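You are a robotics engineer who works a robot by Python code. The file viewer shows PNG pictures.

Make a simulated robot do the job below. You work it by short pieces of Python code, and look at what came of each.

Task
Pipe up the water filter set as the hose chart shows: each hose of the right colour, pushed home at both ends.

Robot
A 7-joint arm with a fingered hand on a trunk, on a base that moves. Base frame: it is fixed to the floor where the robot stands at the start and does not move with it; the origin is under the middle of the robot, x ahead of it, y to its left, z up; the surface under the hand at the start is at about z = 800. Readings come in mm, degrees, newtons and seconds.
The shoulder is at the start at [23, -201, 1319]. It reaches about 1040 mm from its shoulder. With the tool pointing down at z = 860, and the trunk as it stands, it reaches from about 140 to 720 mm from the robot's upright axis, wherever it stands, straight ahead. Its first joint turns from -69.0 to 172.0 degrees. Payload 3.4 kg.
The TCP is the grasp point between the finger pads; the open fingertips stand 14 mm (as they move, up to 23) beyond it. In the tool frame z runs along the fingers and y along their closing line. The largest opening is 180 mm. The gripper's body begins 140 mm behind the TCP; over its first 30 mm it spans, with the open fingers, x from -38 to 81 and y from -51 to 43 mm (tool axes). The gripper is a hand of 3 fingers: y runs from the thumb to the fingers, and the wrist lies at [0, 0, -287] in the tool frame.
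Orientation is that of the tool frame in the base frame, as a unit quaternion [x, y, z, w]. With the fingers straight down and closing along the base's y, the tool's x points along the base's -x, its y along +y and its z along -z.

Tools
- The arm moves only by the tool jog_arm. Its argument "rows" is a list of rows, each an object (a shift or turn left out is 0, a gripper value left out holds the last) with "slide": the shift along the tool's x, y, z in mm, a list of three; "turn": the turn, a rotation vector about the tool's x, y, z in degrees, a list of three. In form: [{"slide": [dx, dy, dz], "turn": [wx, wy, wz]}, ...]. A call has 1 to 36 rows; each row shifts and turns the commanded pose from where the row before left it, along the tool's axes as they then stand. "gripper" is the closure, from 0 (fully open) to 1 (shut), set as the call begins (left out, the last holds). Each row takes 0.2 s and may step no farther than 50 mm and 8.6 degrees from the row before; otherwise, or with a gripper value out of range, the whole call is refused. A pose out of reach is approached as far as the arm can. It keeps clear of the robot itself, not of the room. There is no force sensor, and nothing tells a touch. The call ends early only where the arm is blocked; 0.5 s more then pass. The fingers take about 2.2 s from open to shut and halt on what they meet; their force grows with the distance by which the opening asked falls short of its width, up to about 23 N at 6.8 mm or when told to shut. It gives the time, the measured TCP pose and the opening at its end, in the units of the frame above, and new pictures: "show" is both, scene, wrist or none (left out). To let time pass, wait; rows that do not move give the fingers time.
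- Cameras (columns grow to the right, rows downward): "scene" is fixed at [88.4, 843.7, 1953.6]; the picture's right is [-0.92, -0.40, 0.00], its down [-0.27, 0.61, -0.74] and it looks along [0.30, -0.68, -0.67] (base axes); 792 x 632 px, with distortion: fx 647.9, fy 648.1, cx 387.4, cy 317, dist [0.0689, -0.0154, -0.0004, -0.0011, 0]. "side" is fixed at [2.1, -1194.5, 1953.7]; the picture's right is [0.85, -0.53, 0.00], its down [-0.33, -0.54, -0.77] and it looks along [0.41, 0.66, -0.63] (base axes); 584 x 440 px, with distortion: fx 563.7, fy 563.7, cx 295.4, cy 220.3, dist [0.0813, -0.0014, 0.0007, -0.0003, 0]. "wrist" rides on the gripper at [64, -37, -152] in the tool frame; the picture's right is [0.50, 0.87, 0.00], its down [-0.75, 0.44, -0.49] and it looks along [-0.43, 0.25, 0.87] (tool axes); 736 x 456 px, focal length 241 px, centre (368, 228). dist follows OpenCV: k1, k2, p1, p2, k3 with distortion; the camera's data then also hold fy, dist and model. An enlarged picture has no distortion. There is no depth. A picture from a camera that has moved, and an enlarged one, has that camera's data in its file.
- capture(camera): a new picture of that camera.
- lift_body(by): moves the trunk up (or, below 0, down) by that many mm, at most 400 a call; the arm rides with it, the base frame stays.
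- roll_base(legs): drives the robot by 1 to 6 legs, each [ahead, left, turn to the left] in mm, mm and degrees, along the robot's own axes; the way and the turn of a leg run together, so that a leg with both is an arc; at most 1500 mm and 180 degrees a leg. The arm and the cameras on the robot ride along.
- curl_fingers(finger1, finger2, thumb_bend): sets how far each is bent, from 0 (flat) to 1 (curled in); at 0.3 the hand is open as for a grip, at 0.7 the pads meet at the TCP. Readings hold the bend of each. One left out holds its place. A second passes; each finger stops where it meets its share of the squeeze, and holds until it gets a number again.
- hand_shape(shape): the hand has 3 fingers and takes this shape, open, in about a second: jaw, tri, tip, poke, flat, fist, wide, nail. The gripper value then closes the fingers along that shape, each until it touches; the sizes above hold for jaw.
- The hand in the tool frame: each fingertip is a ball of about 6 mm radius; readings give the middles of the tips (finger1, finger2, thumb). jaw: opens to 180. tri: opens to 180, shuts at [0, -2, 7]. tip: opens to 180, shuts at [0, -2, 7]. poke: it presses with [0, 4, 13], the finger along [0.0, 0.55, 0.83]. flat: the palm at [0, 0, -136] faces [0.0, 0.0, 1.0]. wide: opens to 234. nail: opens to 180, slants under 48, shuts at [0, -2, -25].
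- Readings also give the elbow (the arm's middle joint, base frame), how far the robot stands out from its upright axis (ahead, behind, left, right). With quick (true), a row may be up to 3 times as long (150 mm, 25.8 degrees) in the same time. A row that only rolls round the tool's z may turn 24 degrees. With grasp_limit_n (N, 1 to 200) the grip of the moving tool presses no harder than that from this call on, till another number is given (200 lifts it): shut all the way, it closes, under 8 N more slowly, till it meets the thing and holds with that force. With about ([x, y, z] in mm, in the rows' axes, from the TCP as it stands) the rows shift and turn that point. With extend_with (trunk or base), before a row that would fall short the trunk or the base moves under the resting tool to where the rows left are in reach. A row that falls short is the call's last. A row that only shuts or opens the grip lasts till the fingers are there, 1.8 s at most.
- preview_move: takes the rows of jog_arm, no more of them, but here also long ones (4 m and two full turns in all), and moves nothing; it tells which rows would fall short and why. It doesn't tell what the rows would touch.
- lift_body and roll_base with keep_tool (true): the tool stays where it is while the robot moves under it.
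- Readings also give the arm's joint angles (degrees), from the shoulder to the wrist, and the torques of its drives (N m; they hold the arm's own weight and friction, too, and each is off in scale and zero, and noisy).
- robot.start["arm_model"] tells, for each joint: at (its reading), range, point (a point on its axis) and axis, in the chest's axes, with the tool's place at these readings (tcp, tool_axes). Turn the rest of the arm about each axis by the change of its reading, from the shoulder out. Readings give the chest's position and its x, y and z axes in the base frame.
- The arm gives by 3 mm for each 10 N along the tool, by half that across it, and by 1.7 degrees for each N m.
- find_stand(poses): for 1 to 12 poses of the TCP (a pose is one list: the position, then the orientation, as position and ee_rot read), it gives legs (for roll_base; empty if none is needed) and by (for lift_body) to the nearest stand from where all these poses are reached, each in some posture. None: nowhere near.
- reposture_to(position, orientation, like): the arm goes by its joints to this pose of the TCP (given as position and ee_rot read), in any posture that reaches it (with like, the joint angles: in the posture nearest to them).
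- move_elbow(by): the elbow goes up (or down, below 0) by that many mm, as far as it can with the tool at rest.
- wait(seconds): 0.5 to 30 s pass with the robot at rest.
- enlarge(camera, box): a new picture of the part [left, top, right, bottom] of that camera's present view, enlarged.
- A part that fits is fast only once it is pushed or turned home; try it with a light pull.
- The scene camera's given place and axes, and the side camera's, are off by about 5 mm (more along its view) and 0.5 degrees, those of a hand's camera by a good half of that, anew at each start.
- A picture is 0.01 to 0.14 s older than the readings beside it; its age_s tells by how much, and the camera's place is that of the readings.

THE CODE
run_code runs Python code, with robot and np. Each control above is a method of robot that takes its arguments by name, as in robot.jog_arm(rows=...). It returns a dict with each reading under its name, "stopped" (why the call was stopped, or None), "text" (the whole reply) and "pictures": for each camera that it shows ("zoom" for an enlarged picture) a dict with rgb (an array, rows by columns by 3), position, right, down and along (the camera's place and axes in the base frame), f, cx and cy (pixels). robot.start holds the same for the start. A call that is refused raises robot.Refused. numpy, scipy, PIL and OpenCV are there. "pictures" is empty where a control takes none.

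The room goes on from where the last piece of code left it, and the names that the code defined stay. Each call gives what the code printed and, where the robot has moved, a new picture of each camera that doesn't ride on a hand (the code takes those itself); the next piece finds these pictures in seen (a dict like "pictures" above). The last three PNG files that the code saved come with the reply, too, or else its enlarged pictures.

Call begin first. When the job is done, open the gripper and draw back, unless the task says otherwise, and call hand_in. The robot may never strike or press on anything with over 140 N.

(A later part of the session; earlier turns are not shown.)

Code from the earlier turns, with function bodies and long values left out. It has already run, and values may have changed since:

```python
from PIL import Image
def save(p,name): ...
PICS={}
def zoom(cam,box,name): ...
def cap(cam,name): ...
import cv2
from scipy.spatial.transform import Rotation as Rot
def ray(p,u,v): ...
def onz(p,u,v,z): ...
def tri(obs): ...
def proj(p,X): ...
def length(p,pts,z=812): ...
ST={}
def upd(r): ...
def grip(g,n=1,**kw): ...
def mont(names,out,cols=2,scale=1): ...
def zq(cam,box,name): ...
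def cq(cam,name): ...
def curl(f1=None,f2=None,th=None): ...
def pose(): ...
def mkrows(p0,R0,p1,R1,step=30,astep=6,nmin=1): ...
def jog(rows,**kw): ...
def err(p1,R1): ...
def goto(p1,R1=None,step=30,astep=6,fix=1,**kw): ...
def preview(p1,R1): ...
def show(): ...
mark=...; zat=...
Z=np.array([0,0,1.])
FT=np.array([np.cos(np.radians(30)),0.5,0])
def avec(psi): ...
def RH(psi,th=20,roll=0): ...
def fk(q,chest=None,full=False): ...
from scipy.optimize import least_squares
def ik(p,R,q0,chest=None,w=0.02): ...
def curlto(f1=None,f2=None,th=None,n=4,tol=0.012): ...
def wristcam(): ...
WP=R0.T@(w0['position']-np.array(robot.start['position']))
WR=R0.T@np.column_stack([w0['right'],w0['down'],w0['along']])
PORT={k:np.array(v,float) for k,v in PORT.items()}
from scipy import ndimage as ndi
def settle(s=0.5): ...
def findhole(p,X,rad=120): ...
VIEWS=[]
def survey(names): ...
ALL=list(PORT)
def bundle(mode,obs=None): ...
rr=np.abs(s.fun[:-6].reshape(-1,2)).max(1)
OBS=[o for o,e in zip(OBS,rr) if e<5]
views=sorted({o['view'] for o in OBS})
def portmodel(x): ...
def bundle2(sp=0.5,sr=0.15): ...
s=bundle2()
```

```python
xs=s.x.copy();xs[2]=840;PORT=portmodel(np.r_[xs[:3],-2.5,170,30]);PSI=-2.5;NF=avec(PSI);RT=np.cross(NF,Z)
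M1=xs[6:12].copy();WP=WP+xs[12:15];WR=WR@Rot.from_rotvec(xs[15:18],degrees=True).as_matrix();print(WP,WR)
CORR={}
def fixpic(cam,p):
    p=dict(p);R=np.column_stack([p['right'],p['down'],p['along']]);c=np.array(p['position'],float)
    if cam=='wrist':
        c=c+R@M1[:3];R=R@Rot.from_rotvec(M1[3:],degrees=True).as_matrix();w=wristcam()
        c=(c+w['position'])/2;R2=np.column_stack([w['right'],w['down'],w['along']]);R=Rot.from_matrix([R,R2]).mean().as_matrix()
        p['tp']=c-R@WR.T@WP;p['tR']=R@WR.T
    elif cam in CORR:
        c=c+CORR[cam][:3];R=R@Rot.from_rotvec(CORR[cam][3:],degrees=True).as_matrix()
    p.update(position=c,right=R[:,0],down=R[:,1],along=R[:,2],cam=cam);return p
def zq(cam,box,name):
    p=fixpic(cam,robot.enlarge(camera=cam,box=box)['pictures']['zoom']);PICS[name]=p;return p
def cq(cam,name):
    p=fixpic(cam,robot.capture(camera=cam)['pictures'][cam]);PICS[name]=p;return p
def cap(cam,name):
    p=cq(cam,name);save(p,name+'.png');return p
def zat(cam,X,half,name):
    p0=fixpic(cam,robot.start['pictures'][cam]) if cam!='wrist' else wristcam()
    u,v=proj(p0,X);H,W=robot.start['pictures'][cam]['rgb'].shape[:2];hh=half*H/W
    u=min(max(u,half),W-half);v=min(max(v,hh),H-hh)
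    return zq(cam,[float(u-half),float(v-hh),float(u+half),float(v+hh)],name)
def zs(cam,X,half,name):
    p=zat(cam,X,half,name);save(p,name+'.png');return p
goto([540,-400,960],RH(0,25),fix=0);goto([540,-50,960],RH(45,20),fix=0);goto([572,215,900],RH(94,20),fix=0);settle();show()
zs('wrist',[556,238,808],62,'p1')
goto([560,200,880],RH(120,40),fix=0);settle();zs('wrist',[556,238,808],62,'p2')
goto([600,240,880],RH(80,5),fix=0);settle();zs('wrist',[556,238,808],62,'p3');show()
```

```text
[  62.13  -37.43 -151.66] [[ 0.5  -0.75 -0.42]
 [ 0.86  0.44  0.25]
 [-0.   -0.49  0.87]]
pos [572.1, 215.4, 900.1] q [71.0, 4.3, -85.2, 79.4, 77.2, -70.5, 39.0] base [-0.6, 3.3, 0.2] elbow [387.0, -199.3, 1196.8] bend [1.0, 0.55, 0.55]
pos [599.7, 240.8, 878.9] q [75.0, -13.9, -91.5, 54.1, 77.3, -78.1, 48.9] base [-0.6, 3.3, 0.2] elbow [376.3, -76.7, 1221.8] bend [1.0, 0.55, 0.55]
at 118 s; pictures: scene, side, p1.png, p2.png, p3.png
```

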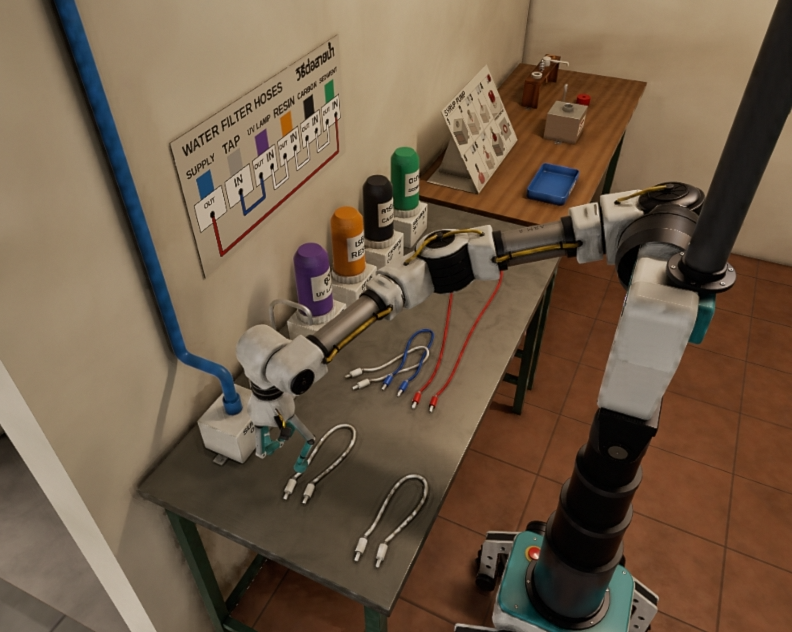

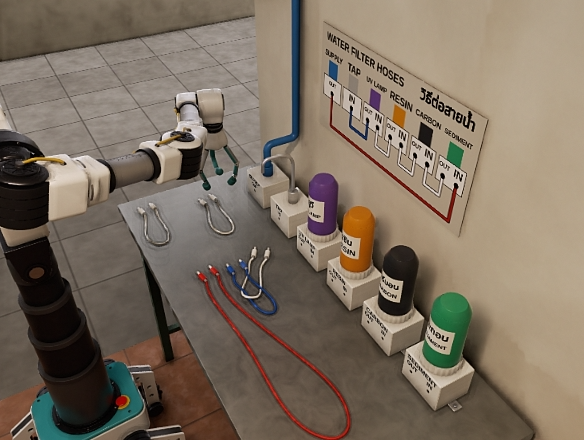

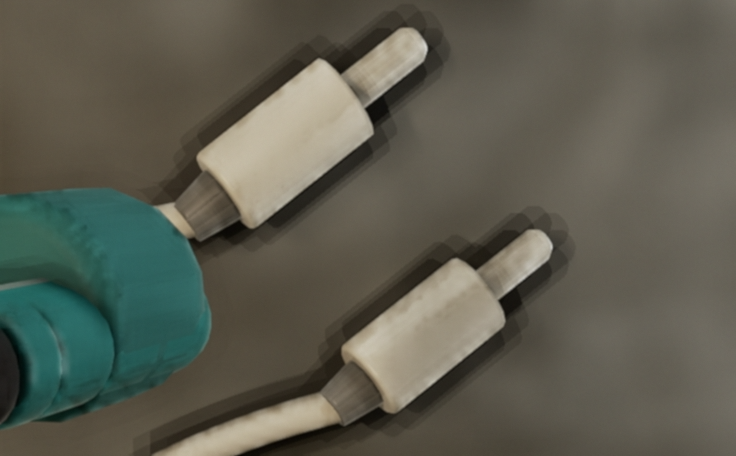

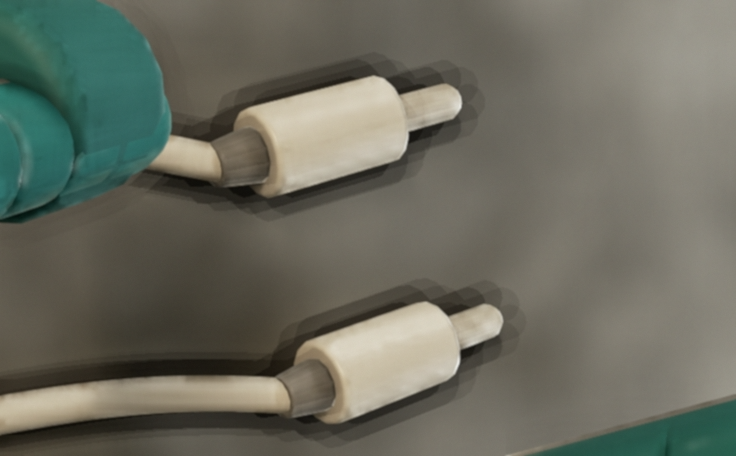

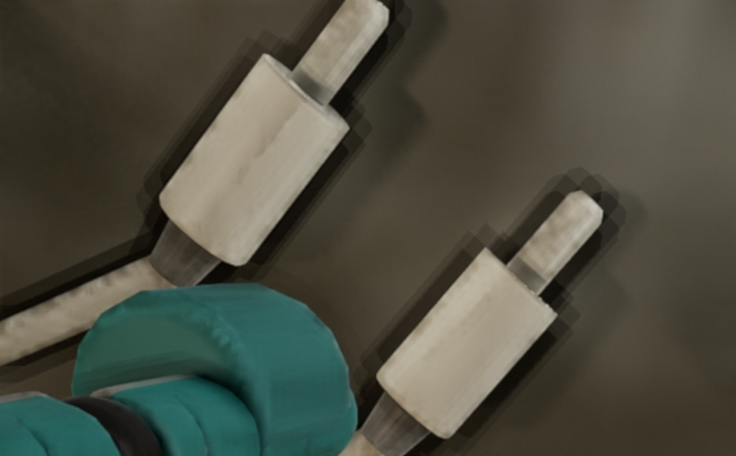

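```python
P1,P2,P3=PICS['p1'],PICS['p2'],PICS['p3']
for n,a,b,c in [('w3tip',(420,39),(458,98),(376,0)),('w3front',(346,94),(385,118),(307,90)),('w3rear',(224,190),(256,155),(202,234)),('w4tip',(546,239),(499,316),(593,199)),('w4front',(480,287),(437,340),(522,279)),('w4rear',(368,381),(316,385),(410,409))]:
    print(n,*tri([(P1,*a),(P2,*b),(P3,*c)]))
# plug model: origin at body centre, axis a toward the stub
DIM=np.array([8.0,13.0,3.2,16.0,5.0,3.8,8.0]) # rb, half length, rs, ls, rr0, rr1, lr
def parts(D):
    rb,h,rs,ls,r0,r1,lr=D
    return [[(-h,rb-1),(-h+0.3,rb-0.3),(-h+1,rb),(h-1,rb),(h-0.3,rb-0.3),(h,rb-1)],[(h,rs),(h+ls-1.6,rs),(h+ls,rs-1.3)],[(-h-lr,r1),(-h,r0)]]
def projn(p,X):
    d=X-p['position'];z=d@p['along'];return np.stack([p['cx']+p['f']*(d@p['right'])/z,p['cy']+p['f']*(d@p['down'])/z],-1)
def basis(a):
    e1=np.cross(a,Z if abs(a[2])<0.9 else [1,0,0]);e1/=np.linalg.norm(e1);return e1,np.cross(a,e1)
ANG=np.linspace(0,2*np.pi,48,endpoint=False)
def modelpts(c,a,D,e=None):
    e1,e2=basis(a);ring=np.outer(np.cos(ANG),e1)+np.outer(np.sin(ANG),e2)
    return [np.concatenate([c+a*t+ring*r for t,r in pr]) for pr in parts(D)]
def contour(p,c,a,D,ds=4):
    mp=modelpts(c,a,D);uv=[projn(p,m) for m in mp];hull=[cv2.convexHull(u.astype(np.float32),returnPoints=False)[:,0] for u in uv];out=[]
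    for k in range(3):
        h=hull[k];cen=uv[k].mean(0);acc=0
        for i,j in zip(h,np.roll(h,-1)):
            A,B=uv[k][i],uv[k][j];L=np.linalg.norm(B-A)
            if L<1e-6: continue
            n=np.array([B[1]-A[1],A[0]-B[0]])/L;n*=np.sign(n@(A-cen))
            while acc<L:
                t=acc/L;q=A+(B-A)*t;acc+=ds
                if all(m==k or cv2.pointPolygonTest(uv[m][hull[m]].astype(np.float32),(float(q[0]),float(q[1])),True)<-2 for m in range(3)): out.append((k,i,j,t,*q,*n))
            acc-=L
    return np.array(out)
def avec2(psi,el): return np.cos(np.radians(el))*avec(psi)+Z*np.sin(np.radians(el))
def fingermask(p):
    hsv=cv2.cvtColor(p['rgb'],cv2.COLOR_RGB2HSV);return ndi.binary_dilation((hsv[...,0]>70)&(hsv[...,0]<100)&(hsv[...,1]>70),iterations=3)
def fitplug(pics,x0,fitD=False,rng=(14,8,5,3,3),prior=None,offs=False,col='w',verbose=True,skiprear=False):
    x=np.array(x0,float)[:5];D=DIM.copy();ims=[];o=np.zeros(2*len(pics))
    for p in pics:
        im=cv2.GaussianBlur(p['rgb'].astype(np.float32),(0,0),0.8);ims.append((im,fingermask(p)))
    for R_ in rng:
        data=[]
        for ip,(p,(im,fm)) in enumerate(zip(pics,ims)):
            C=contour(p,x[:3],avec2(x[3],x[4]),D,ds=max(2,0.5*p['f']/np.linalg.norm(x[:3]-p['position'])));q=C[:,4:6]+o[2*ip:2*ip+2];n=C[:,6:8]
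            sc=p['f']/np.linalg.norm(x[:3]-p['position'])/7;Rr=max(2,R_*sc)
            ts=np.arange(-Rr-1,Rr+1.01,0.5);S=q[:,None]+n[:,None]*ts[None,:,None]
            H,W=fm.shape;ok=((S[...,0]>1)&(S[...,0]<W-2)&(S[...,1]>1)&(S[...,1]<H-2)).all(1)
            v=np.stack([ndi.map_coordinates(im[...,k],[S[...,1],S[...,0]],order=1) for k in range(3)],-1)
            g=v[:,:-4]-v[:,4:];gm=np.linalg.norm(g,axis=2)
            tt=ts[2:-2];gm=gm*np.exp(-0.5*(tt/(Rr*1.2))**2);b=gm.argmax(1);st=gm.max(1);e=q+n*tt[b][:,None]
            ei=np.clip(e.round().astype(int),0,[W-1,H-1]);qi=np.clip((q-2*n).round().astype(int),0,[W-1,H-1])
            ok&=(st>14)&~fm[ei[:,1],ei[:,0]]&~fm[qi[:,1],qi[:,0]]&(b>0)&(b<len(tt)-1)
            if skiprear: ok&=C[:,0]!=2
            w=np.minimum(st/50,1)*np.where(C[:,0]==2,0.5,1);data.append((C[ok],e[ok],w[ok]))
        def res(y):
            Dd=y[5:12] if fitD else D;oo=y[-len(o):];mp=modelpts(y[:3],avec2(y[3],y[4]),Dd);out=[]
            for ip,(p,(C,e,w)) in enumerate(zip(pics,data)):
                uv=[projn(p,m) for m in mp];st_=np.cumsum([0]+[len(u) for u in uv]);U=np.concatenate(uv);k=C[:,0].astype(int)
                q=U[st_[k]+C[:,1].astype(int)]*(1-C[:,3:4])+U[st_[k]+C[:,2].astype(int)]*C[:,3:4]+oo[2*ip:2*ip+2]
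                out.append(w*((q-e)*C[:,6:8]).sum(1)/0.8)
                ppm=p['f']/np.linalg.norm(y[:3]-p['position']);out.append(oo[2*ip:2*ip+2]/ppm/(0.25 if offs else 0.001))
            if prior is not None: out.append(prior(y[:5]))
            return np.concatenate(out)
        s=least_squares(res,np.r_[x,D if fitD else [],o],loss='soft_l1');x=s.x[:5];o=s.x[-len(o):]
        if fitD: D=s.x[5:12]
    if verbose: print('fit',x,'n',[len(d[0]) for d in data],'rms',round(float(np.sqrt((s.fun**2).mean())),2),'offs',o if offs else '',D if fitD else '')
    fitplug.o=o
    return (x,D) if fitD else x
def overlay(p,x,o=(0,0),pts=()):
    im=p['rgb'].copy()
    for q in contour(p,x[:3],avec2(x[3],x[4]),DIM,5)[:,4:6]+o: cv2.circle(im,(int(round(q[0])),int(round(q[1]))),1,(255,0,255),-1)
    for X in pts:
        u,v=proj(p,X);cv2.drawMarker(im,(int(round(u)),int(round(v))),(0,255,0),cv2.MARKER_CROSS,12,1)
    return im
def savem(ims,out,cols=2):
    w=max(i.shape[1] for i in ims);h=max(i.shape[0] for i in ims);M=np.zeros((h*((len(ims)+cols-1)//cols),w*min(cols,len(ims)),3),np.uint8)
    for k,i in enumerate(ims): M[(k//cols)*h:(k//cols)*h+i.shape[0],(k%cols)*w:(k%cols)*w+i.shape[1]]=i
    Image.fromarray(M).save(out)
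ims=[]
for a,b in [([(346,94),(385,118),(307,90)],[(224,190),(256,155),(202,234)]),([(480,287),(437,340),(522,279)],[(368,381),(316,385),(410,409)])]:
    F=tri([(p,*q) for p,q in zip((P1,P2,P3),a)])[0];B=tri([(p,*q) for p,q in zip((P1,P2,P3),b)])[0]
    x0=np.r_[(F+B)/2,np.degrees(np.arctan2(*(F-B)[[1,0]])),0]
    x,D=fitplug([P1,P2,P3],x0,fitD=True,offs=True)
    ims+=[overlay(p,x,fitplug.o[2*i:2*i+2]) for i,p in enumerate((P1,P2,P3))]
savem(ims[:4],'m1.png')
```

```text
w3tip [534.45 260.11 808.8 ] [0.32 0.04 0.29]
w3front [536.51 244.63 808.32] [0.6  0.26 0.36]
w3rear [540.39 218.9  808.23] [0.85 0.36 0.52]
w4tip [574.8  266.03 807.19] [0.31 0.08 0.24]
w4front [576.28 250.54 808.87] [0.9  0.48 0.47]
w4rear [579.77 224.3  810.22] [0.87 0.46 0.48]
fit [538.56 231.57 808.41  98.06  -1.51] n [252, 201, 245] rms 0.43 offs [ 0.71 -3.15 -0.57  0.32 -0.36  1.15] [ 7.52 13.18  3.22 15.78  4.78  3.74  7.53]
fit [578.37 237.06 808.94  96.16  -6.59] n [232, 188, 234] rms 0.38 offs [ 2.02 -4.49  2.06 -0.3  -0.67  0.47] [ 7.54 13.2   3.27 15.84  4.85  3.86  7.12]
at 118 s; pictures: m1.png
```

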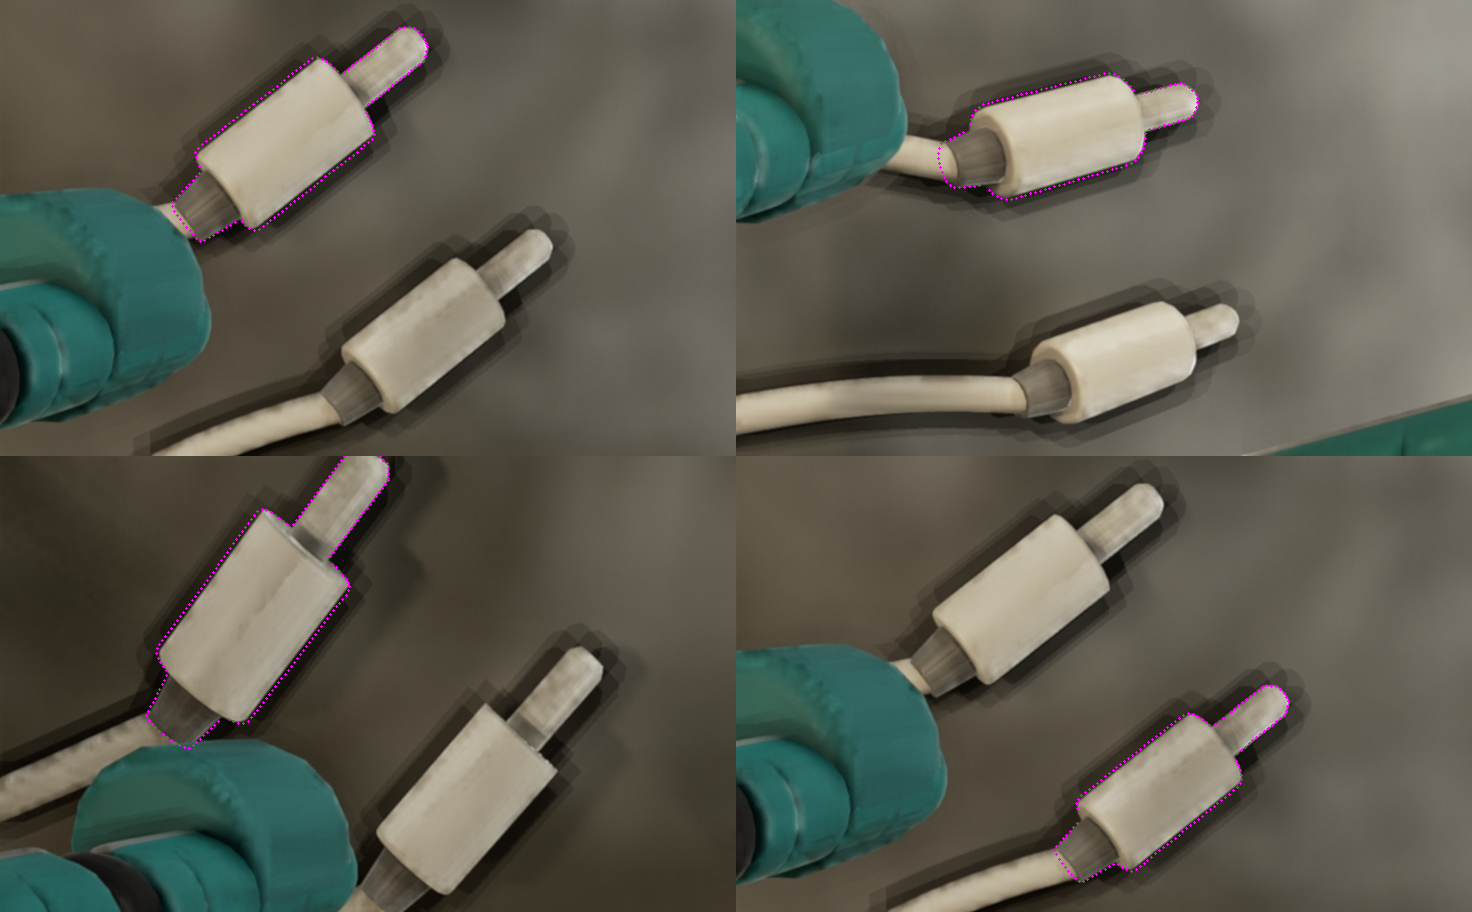

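```python
DIM=np.array([7.5,13.1,3.22,15.9,4.8,3.8,7.3])
XW3=np.array([578.37,237.06,808.94,96.16,-6.59]);XW4=np.array([538.56,231.57,808.41,98.06,-1.51])
def ppt(x,t): return x[:3]+avec2(x[3],x[4])*t
cor={'scene':[],'side':[]}
def refinehole(p,u,v):
    g=cv2.cvtColor(p['rgb'],cv2.COLOR_RGB2GRAY).astype(float);u,v=int(u),int(v);w=g[v-9:v+10,u-9:u+10];w=np.clip((w.min()+np.median(w))/2-w,0,None);c=ndi.center_of_mass(w);return u-9+c[1],v-9+c[0]
S,D=PICS['s_u1'],PICS['d_u1']
for n,a,b in [('uvo',(272,528),(85,34)),('uvi',(314,475),(110,62)),('ro',(386,385),(157,119)),('ri',(422,338),(186,151)),('ci',(517,220),(275,254)),('so',(572,150),(340,330)),('si',(601,113),(380,375))]:
    cor['scene'].append((S,refinehole(S,*a),PORT[n]));cor['side'].append((D,refinehole(D,*b),PORT[n]))
cor['side'].append((D,refinehole(D,242,215),PORT['co']))
S,D=PICS['s_h2'],PICS['d_h2']
cor['scene']+=[(S,refinehole(S,9,67),PORT['sup'])][:0]+[(S,(117,332),ppt(XW3,28.5)),(S,(193,349),ppt(XW4,28.5)),(S,(137.5,281),XW3[:3]),(S,(212.5,298),XW4[:3]),(S,(6,67),PORT['sup'])]
cor['side']+=[(D,(380,86),ppt(XW3,28.5)),(D,(331,105),ppt(XW4,28.5)),(D,(395,97.5),XW3[:3]),(D,(348.5,119.5),XW4[:3])]
def fitcam(cam):
    def res(x):
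        out=[]
        for p,uv,X in cor[cam]:
            R=np.column_stack([p['right'],p['down'],p['along']])@Rot.from_rotvec(x[3:],degrees=True).as_matrix();d=R.T@(X-p['position']-x[:3])
            out+=[(d[0]-d[2]*(uv[0]-p['cx'])/p['f'])/0.5,(d[1]-d[2]*(uv[1]-p['cy'])/p['f'])/0.5]
        return np.r_[out,x[:3]/6,x[3:]/0.5]
    s=least_squares(res,np.zeros(6),loss='soft_l1');print(cam,s.x,(s.fun[:-6]*0.5).round(1));return s.x
for c in cor: CORR[c]=fitcam(c)
S,D=fixpic('scene',PICS['s_h1']),fixpic('side',PICS['d_h1'])
for n,a,b in [('w1 tip',(63,378),(442,70)),('w1 rear',(174,331),(432,125)),('w2 tip',(108,445),(372,66)),('w2 rear',(222,397),(359,122)),('b1 tip',(291,453),(290,134)),('b1 rear',(345,359),(327,181)),('b2 tip',(386,486),(223,157)),('b2 rear',(440,397),(258,209)),('r1 tip',(478,563),(129,167)),('r1 rear',(515,464),(175,213)),('r2 tip',(581,586),(67,197)),('r2 rear',(614,487),(112,246))]:
    print(n,*tri([(S,*a),(D,*b)]))
```

```text
scene [ 2.15  1.67 -4.48 -0.12 -0.29  0.29] [ 0.3  0.3  0.1  0.1  0.1  0.1 -0.1 -0.1 -0.3 -0.3  1.   0.8 -0.6 -0.5 -0.4 -0.3 -0.3 -0.2  0.4  0.1 -0.   1.   0.1 -0.3]
side [12.45  1.84 -5.74 -0.04 -0.08  0.57] [-1.3  1.3 -0.2  0.9 -1.6  0.7  0.1 -0.3  0.5 -0.6  0.9 -0.3  0.3 -0.2 -2.   0.9 -1.3 -1.9  0.1 -1.6  2.2  0.1  2.6  0.2]
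w1 tip [608.44 -75.82 806.24] [0.56 0.56]
w1 rear [ 579.13 -114.38  808.26] [0.27 0.27]
w2 tip [576.91 -51.31 806.13] [0.7 0.7]
w2 rear [546.81 -89.98 807.92] [0.07 0.07]
b1 tip [511.11 -75.75 805.76] [0.18 0.18]
b1 rear [ 508.93 -124.37  811.06] [0.65 0.65]
b2 tip [470.8  -73.62 807.17] [0.01 0.01]
b2 rear [ 467.95 -121.89  809.44] [0.38 0.38]
r1 tip [424.39 -52.45 806.75] [0.25 0.25]
r1 rear [ 428.71 -101.    809.8 ] [0.17 0.17]
r2 tip [385.31 -56.59 807.71] [0.18 0.18]
r2 rear [ 389.86 -105.09  809.64] [0.29 0.29]
at 118 s; pictures: none, as the robot has not moved
```

```python
def rel(d,step=10,**kw):
    p,R=pose();d=np.array(d,float);n=int(max(1,np.ceil(np.linalg.norm(d)/step)))
    return jog([{'slide':(R.T@d/n).tolist()}]*n,**kw)
goto([475,160,880],RH(94,20));r=curlto(None,0.66,0.66);r=curl(None,0.66,0.66);print(r['bend'],r['fingertips'])
goto([475,160,834],RH(94,20),step=12);settle()
z0=pose()[0][2];ims=[]
for k in range(9):
    p,R=pose();tips=[p+R@t for t in ST['fingertips'][1:]]
    print(round(z0-2*k,1),p,'tipz',[round(t[2],1) for t in tips],ST['fingertips'][1:],ST['joint torques'])
    if k in(0,3,5,7): ims.append(zat('scene',p+[0,0,-10],66,'t')['rgb'])
    if p[2]-(z0-2*k)>2.5: break
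    rel([0,0,-2]);settle()
savem(ims,'m1.png')
rel([0,0,40])
```

```text
[1.0, 0.66, 0.66] [[-37.8, -21.3, -70.1], [-11.7, 8.1, 6.9], [-1.4, -15.9, 7.1]]
833.9 [474.  160.  833.9] tipz [np.float64(825.3), np.float64(824.1)] [[-11.7, 8.1, 6.9], [-1.4, -15.9, 7.1]] [21.52, -0.65, 8.81, 3.49, -0.86, 0.52, -0.15]
831.9 [473.8 159.9 832.2] tipz [np.float64(823.6), np.float64(822.4)] [[-11.7, 8.1, 6.9], [-1.4, -15.9, 7.1]] [21.22, -0.68, 9.2, 3.92, -0.92, 0.48, -0.08]
829.9 [473.8 158.9 830.5] tipz [np.float64(821.9), np.float64(820.7)] [[-11.7, 8.1, 6.9], [-1.4, -15.9, 7.1]] [21.27, -1.46, 9.23, 3.3, -0.89, 0.42, -0.1]
827.9 [474.2 159.1 828.8] tipz [np.float64(820.2), np.float64(819.0)] [[-11.7, 8.1, 6.9], [-1.4, -15.9, 7.1]] [21.22, -0.84, 9.24, 4.03, -0.93, 0.52, -0.12]
825.9 [474.1 160.3 826. ] tipz [np.float64(817.4), np.float64(816.2)] [[-11.7, 8.1, 6.9], [-1.4, -15.9, 7.1]] [21.28, -0.64, 8.95, 3.66, -0.86, 0.52, -0.14]
823.9 [474.8 159.3 824.6] tipz [np.float64(816.0), np.float64(814.8)] [[-11.7, 8.1, 6.9], [-1.4, -15.9, 7.1]] [21.24, -0.59, 8.83, 3.64, -0.9, 0.54, -0.11]
821.9 [474.9 159.9 823.1] tipz [np.float64(814.5), np.float64(813.3)] [[-11.7, 8.1, 6.9], [-1.4, -15.9, 7.1]] [20.89, -1.05, 8.76, 3.61, -0.9, 0.45, -0.15]
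819.9 [474.6 158.9 820.5] tipz [np.float64(811.9), np.float64(810.7)] [[-11.7, 8.1, 6.9], [-1.4, -15.9, 7.1]] [21.31, -0.69, 8.98, 3.6, -0.95, 0.47, -0.1]
817.9 [474.9 159.4 818.9] tipz [np.float64(810.3), np.float64(809.1)] [[-11.7, 8.1, 6.9], [-1.4, -15.9, 7.1]] [21.91, -1.58, 8.88, 3.83, -0.91, 0.54, -0.13]
at 136 s; pictures: scene, side, m1.png
```

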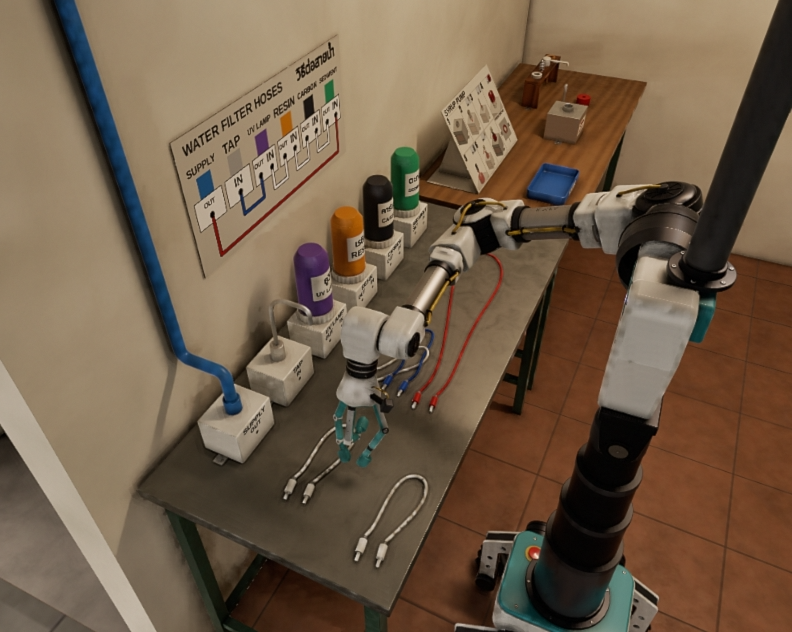

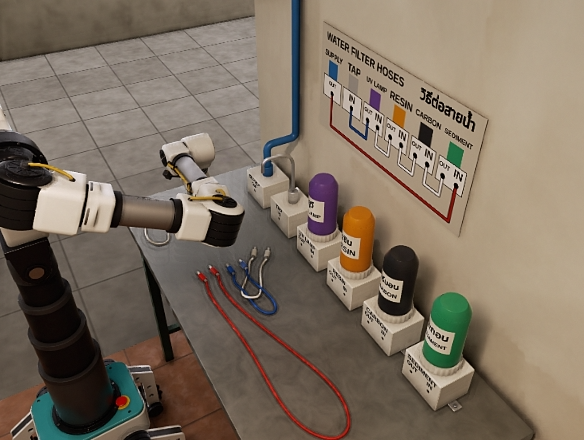

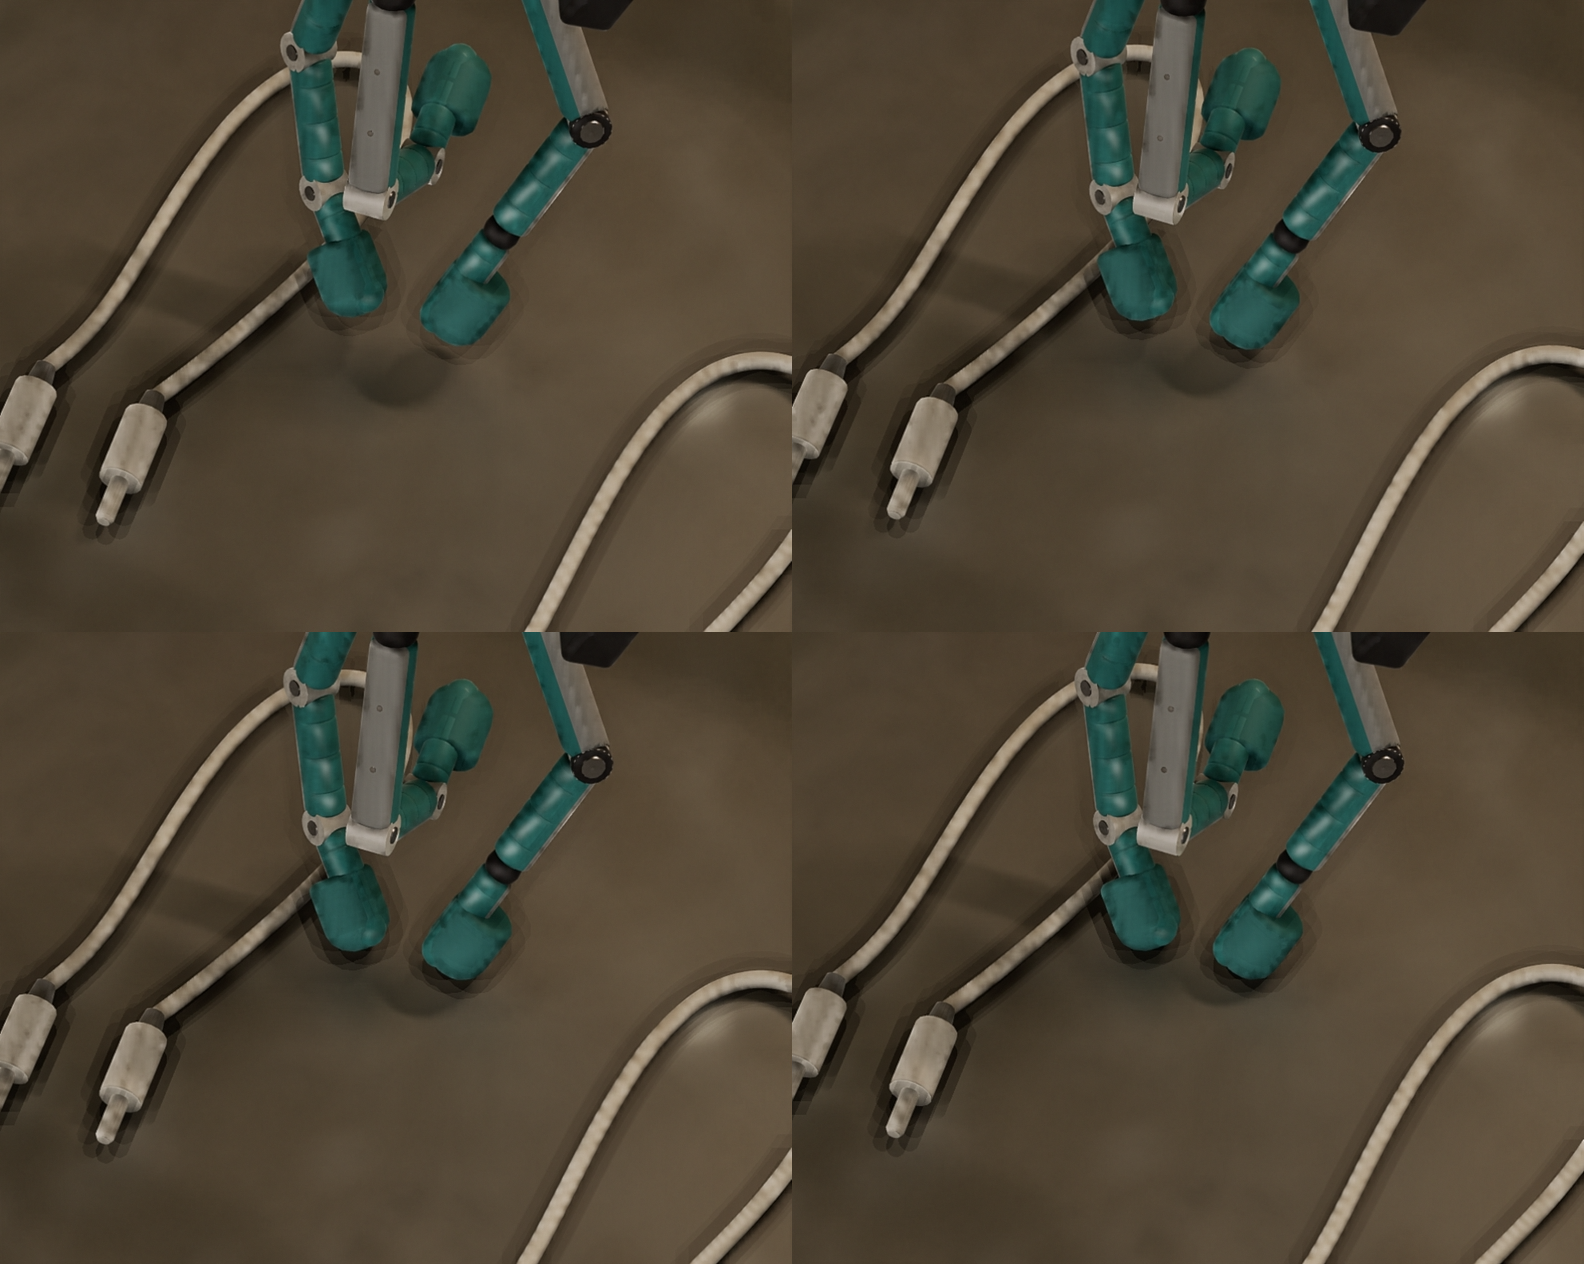

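```python
goto([475,160,821],RH(94,20),step=12,fix=0);settle()
z0=pose()[0][2];ims=[]
for k in range(9):
    p,R=pose();tips=[p+R@t for t in ST['fingertips'][1:]]
    print(round(z0-1.5*k,1),p,'tipz',[float(round(t[2],1)) for t in tips],ST['fingertips'][1:],ST['joint torques'])
    if p[2]-(z0-1.5*k)>2.2: break
    rel([0,0,-1.5]);settle()
p,R=pose();tips=[p+R@t for t in ST['fingertips'][1:]]
zat('scene',p+[0,0,-10],66,'t');mark('t',tips+[p],'m1.png')
zat('wrist',p,62,'t');mark('t',tips+[p],'m2.png')
rel([0,0,40])
```

```text
820.5 [475.5 158.9 820.5] tipz [811.6, 811.4] [[-14.2, 7.9, 6.4], [0.7, -15.2, 7.1]] [21.12, -0.67, 9.21, 3.8, -0.92, 0.5, -0.1]
819.0 [474.9 159.4 820.3] tipz [811.4, 811.3] [[-14.2, 7.9, 6.4], [0.7, -15.2, 7.1]] [21.36, -0.97, 9.06, 3.89, -0.92, 0.52, -0.08]
817.5 [475.9 159.1 818.4] tipz [809.5, 809.4] [[-14.2, 7.9, 6.4], [0.7, -15.2, 7.1]] [21.33, -0.96, 8.91, 3.96, -0.81, 0.48, -0.11]
816.0 [476.3 159.2 818.1] tipz [809.2, 809.1] [[-14.2, 7.9, 6.4], [0.7, -15.2, 7.1]] [21.15, -0.97, 8.02, 3.07, -0.95, 0.43, -0.04]
814.5 [477.7 159.5 817.7] tipz [807.2, 808.7] [[-14.6, 6.9, 7.8], [0.7, -15.2, 7.1]] [19.36, -0.59, 6.81, 2.32, -0.54, -0.09, -0.19]
at 143 s; pictures: scene, side, m1.png, m2.png
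```

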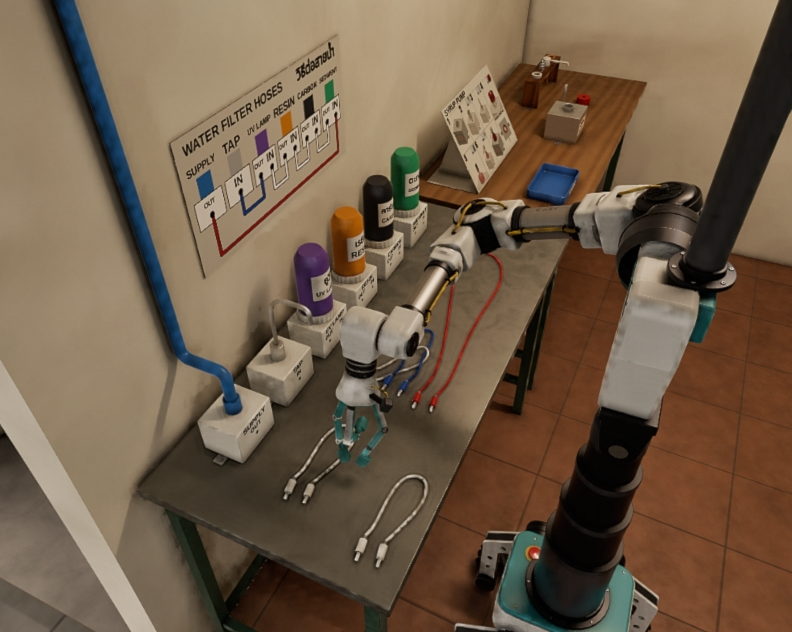

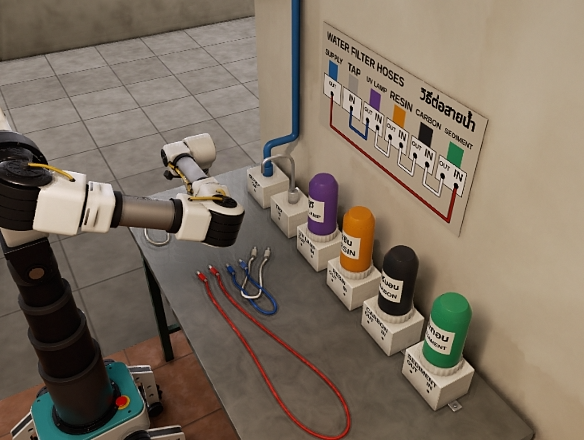

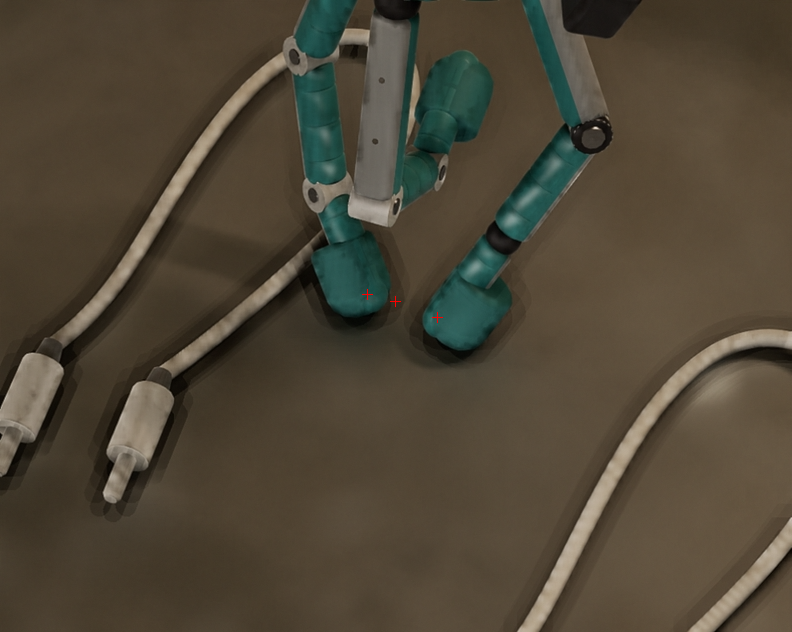

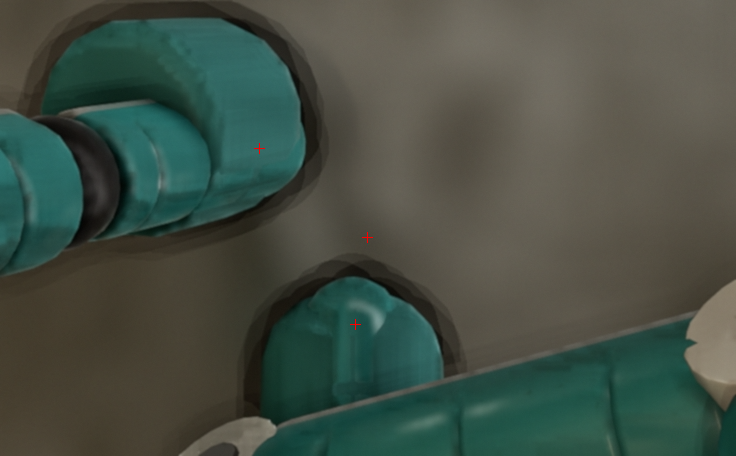

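```python
G=-8*FT+7*Z
def pickpose(x,th=20,back=1.5,zt=810.3):
    R=RH(x[3],th);Gw=x[:3]-avec(x[3])*back;Gw[2]=zt;return Gw-R@G,R
Pk,Rk=pickpose(XW3);print(Pk)
r=curlto(None,0.62,0.62);r=curl(None,0.62,0.62);print(r['bend'],r['fingertips'])
goto(Pk+[0,0,40],Rk);settle()
goto(Pk+[0,0,12],Rk,step=10);settle()
p=zat('wrist',XW3[:3],62,'t');pp,RR=pose()
x=fitplug([p],XW3,prior=lambda y:np.r_[(y[2]-XW3[2])/0.3,(y[4]-XW3[4])/1])
a=overlay(p,x,pts=[pp+RR@t for t in ST['fingertips'][1:]]);print(pp,p['tp'],Pk)
rel(np.r_[Pk[:2]-p['tp'][:2]+x[:2]-XW3[:2],Pk[2]+0.5-p['tp'][2]],step=4);settle();print(ST['position'],ST['joint torques'])
b=zat('wrist',XW3[:3],62,'t')['rgb'];c=zat('scene',XW3[:3],66,'t')['rgb']
savem([a,b,c],'m1.png')
```

```text
[577.98 240.66 819.61]
[1.0, 0.62, 0.62] [[-37.8, -21.3, -70.1], [-20.8, 12.1, 6.5], [-0.4, -24.4, 6.3]]
fit [577.36 237.76 810.05  95.87  -7.38] n [231] rms 0.48 offs  
[578.  241.7 831. ] [578.29 241.41 831.62] [577.98 240.66 819.61]
[577.2, 240.8, 819.1] [24.31, -3.53, 7.54, 3.21, -0.83, 0.42, -0.16]
at 151 s; pictures: scene, side, m1.png
```

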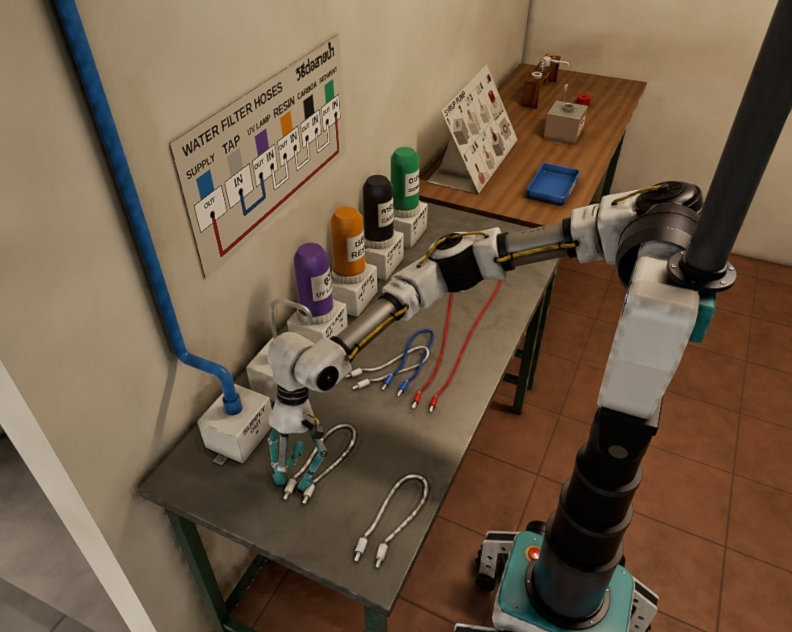

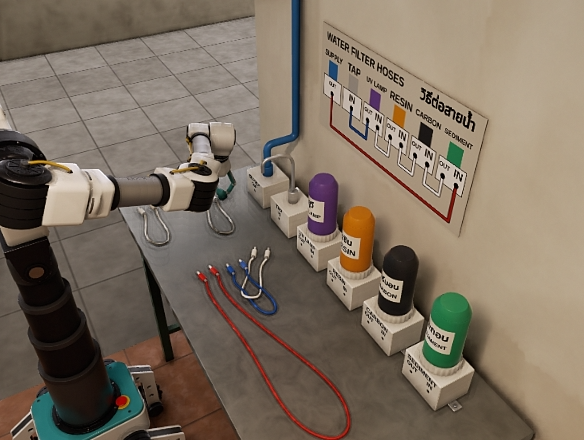

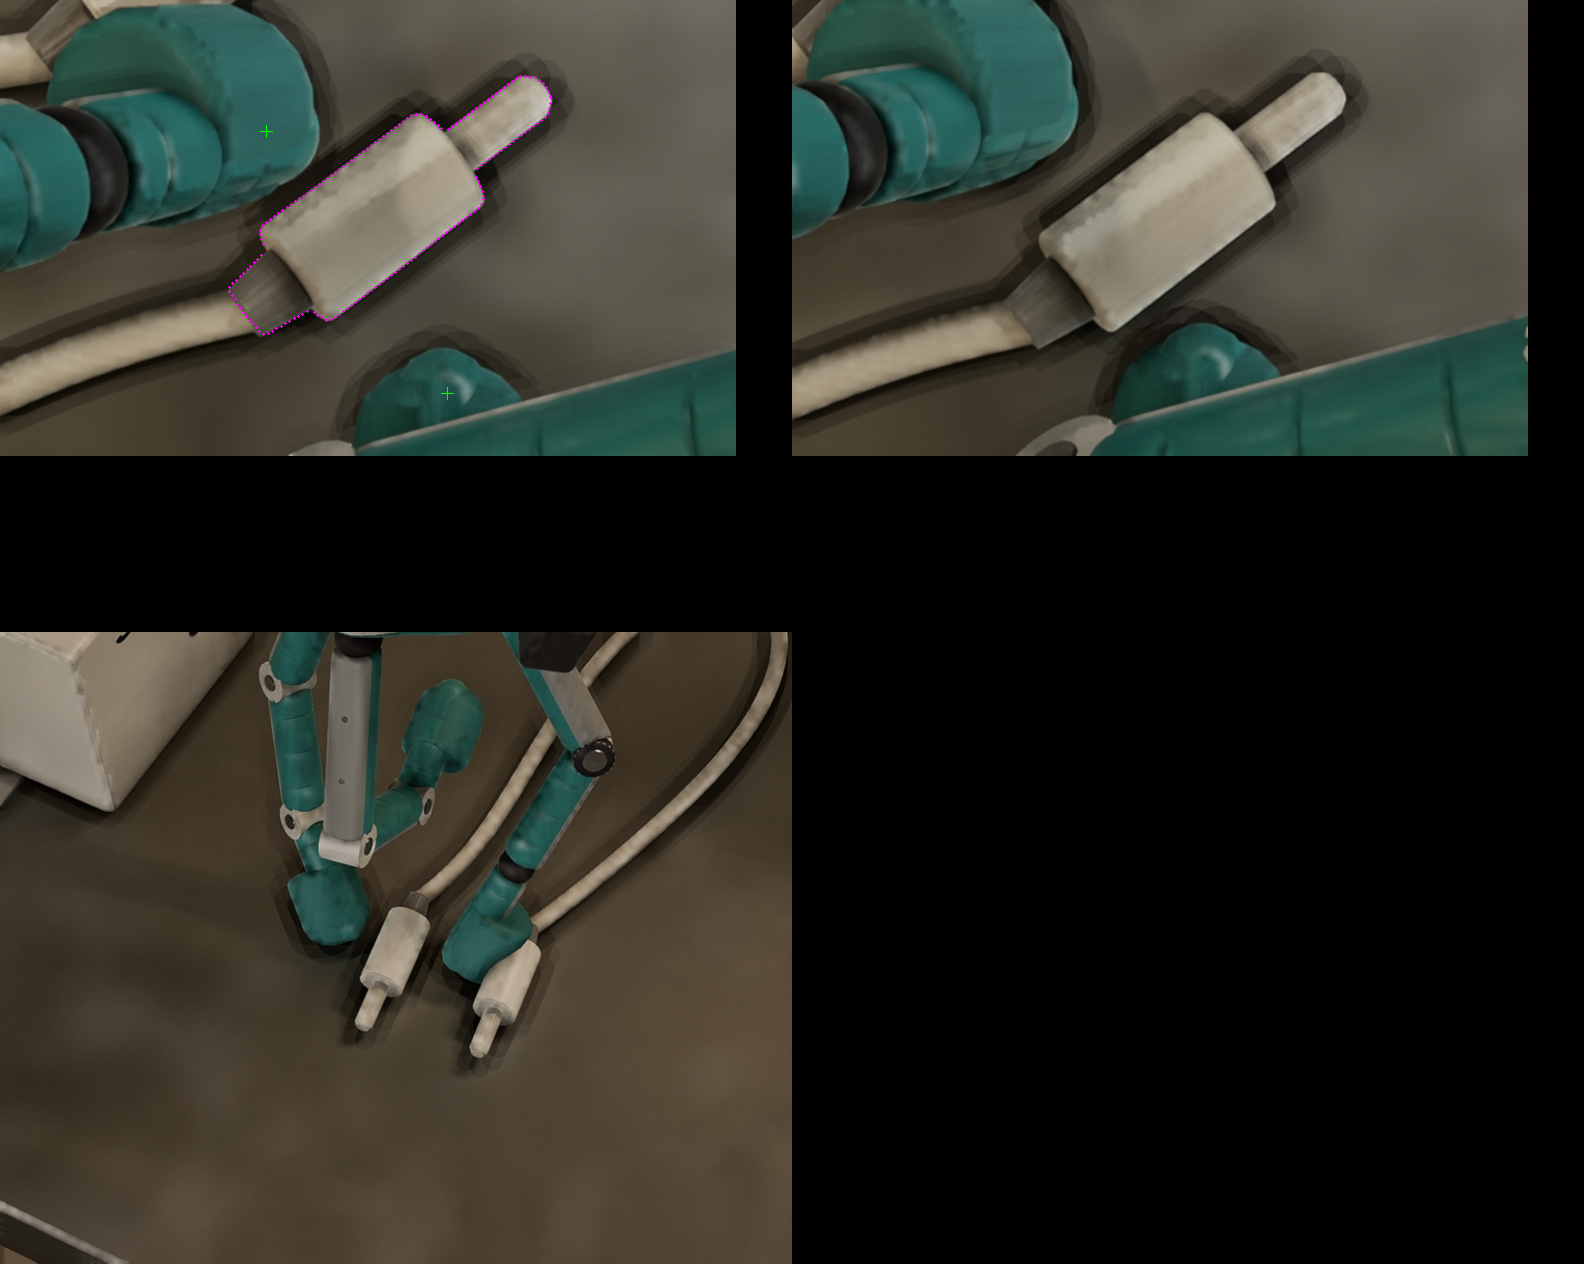

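```python
ims=[]
for c in [0.645,0.665,0.70]:
    r=curl(None,c,c);print(c,r['bend'],r['fingertips'],r['finger_gap'],r['position'])
    ims.append(zat('wrist',XW3[:3],62,'t')['rgb'])
print(r['text'])
ims.append(zat('scene',XW3[:3],66,'t')['rgb'][100:556,:736])
savem(ims,'m1.png')
```

```text
0.645 [1.0, 0.64, 0.64] [[-37.8, -21.3, -70.1], [-16.4, 10.8, 6.8], [0.3, -20.1, 6.5]] 70.7 [577.2, 240.8, 819.2]
0.665 [1.0, 0.66, 0.66] [[-37.8, -21.3, -70.1], [-14.3, 7.6, 6.8], [0.5, -15.1, 7.3]] 70.8 [577.2, 240.8, 819.2]
0.7 [1.0, 0.65, 0.7] [[-37.8, -21.3, -70.1], [-11.2, 11.5, 10.9], [0.0, -6.1, 8.2]] 72.6 [577.2, 240.7, 819.3]
t: 154.0
position: [577.2, 240.7, 819.3]
ee_rot: [0.447, 0.878, 0.143, -0.096]
finger_gap: 72.6
shape: fingers
bend: [1.0, 0.65, 0.7]
fingertips: [[-37.8, -21.3, -70.1], [-11.2, 11.5, 10.9], [0.0, -6.1, 8.2]]
joint angles: [67.3, -3.4, -90.0, 64.4, 78.1, -64.2, 30.4]
joint torques: [23.93, -3.32, 7.34, 2.41, -0.86, 0.55, -0.14]
elbow: [373.3, -146.5, 1170.5]
trunk travel left (down, up): [-424.0, 118.0]
robot x, y, heading: [-0.6, 3.3, 0.2]
stands out: [642.0, 256.0, 264.0, 265.0]
chest position: [6.3, -1.8, 1318.8]
chest axes: [[0.9999, 0.0, -0.012], [0.0, 1.0, 0.0012], [0.012, -0.0012, 0.9999]]
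at 154 s; pictures: scene, side, m1.png
```

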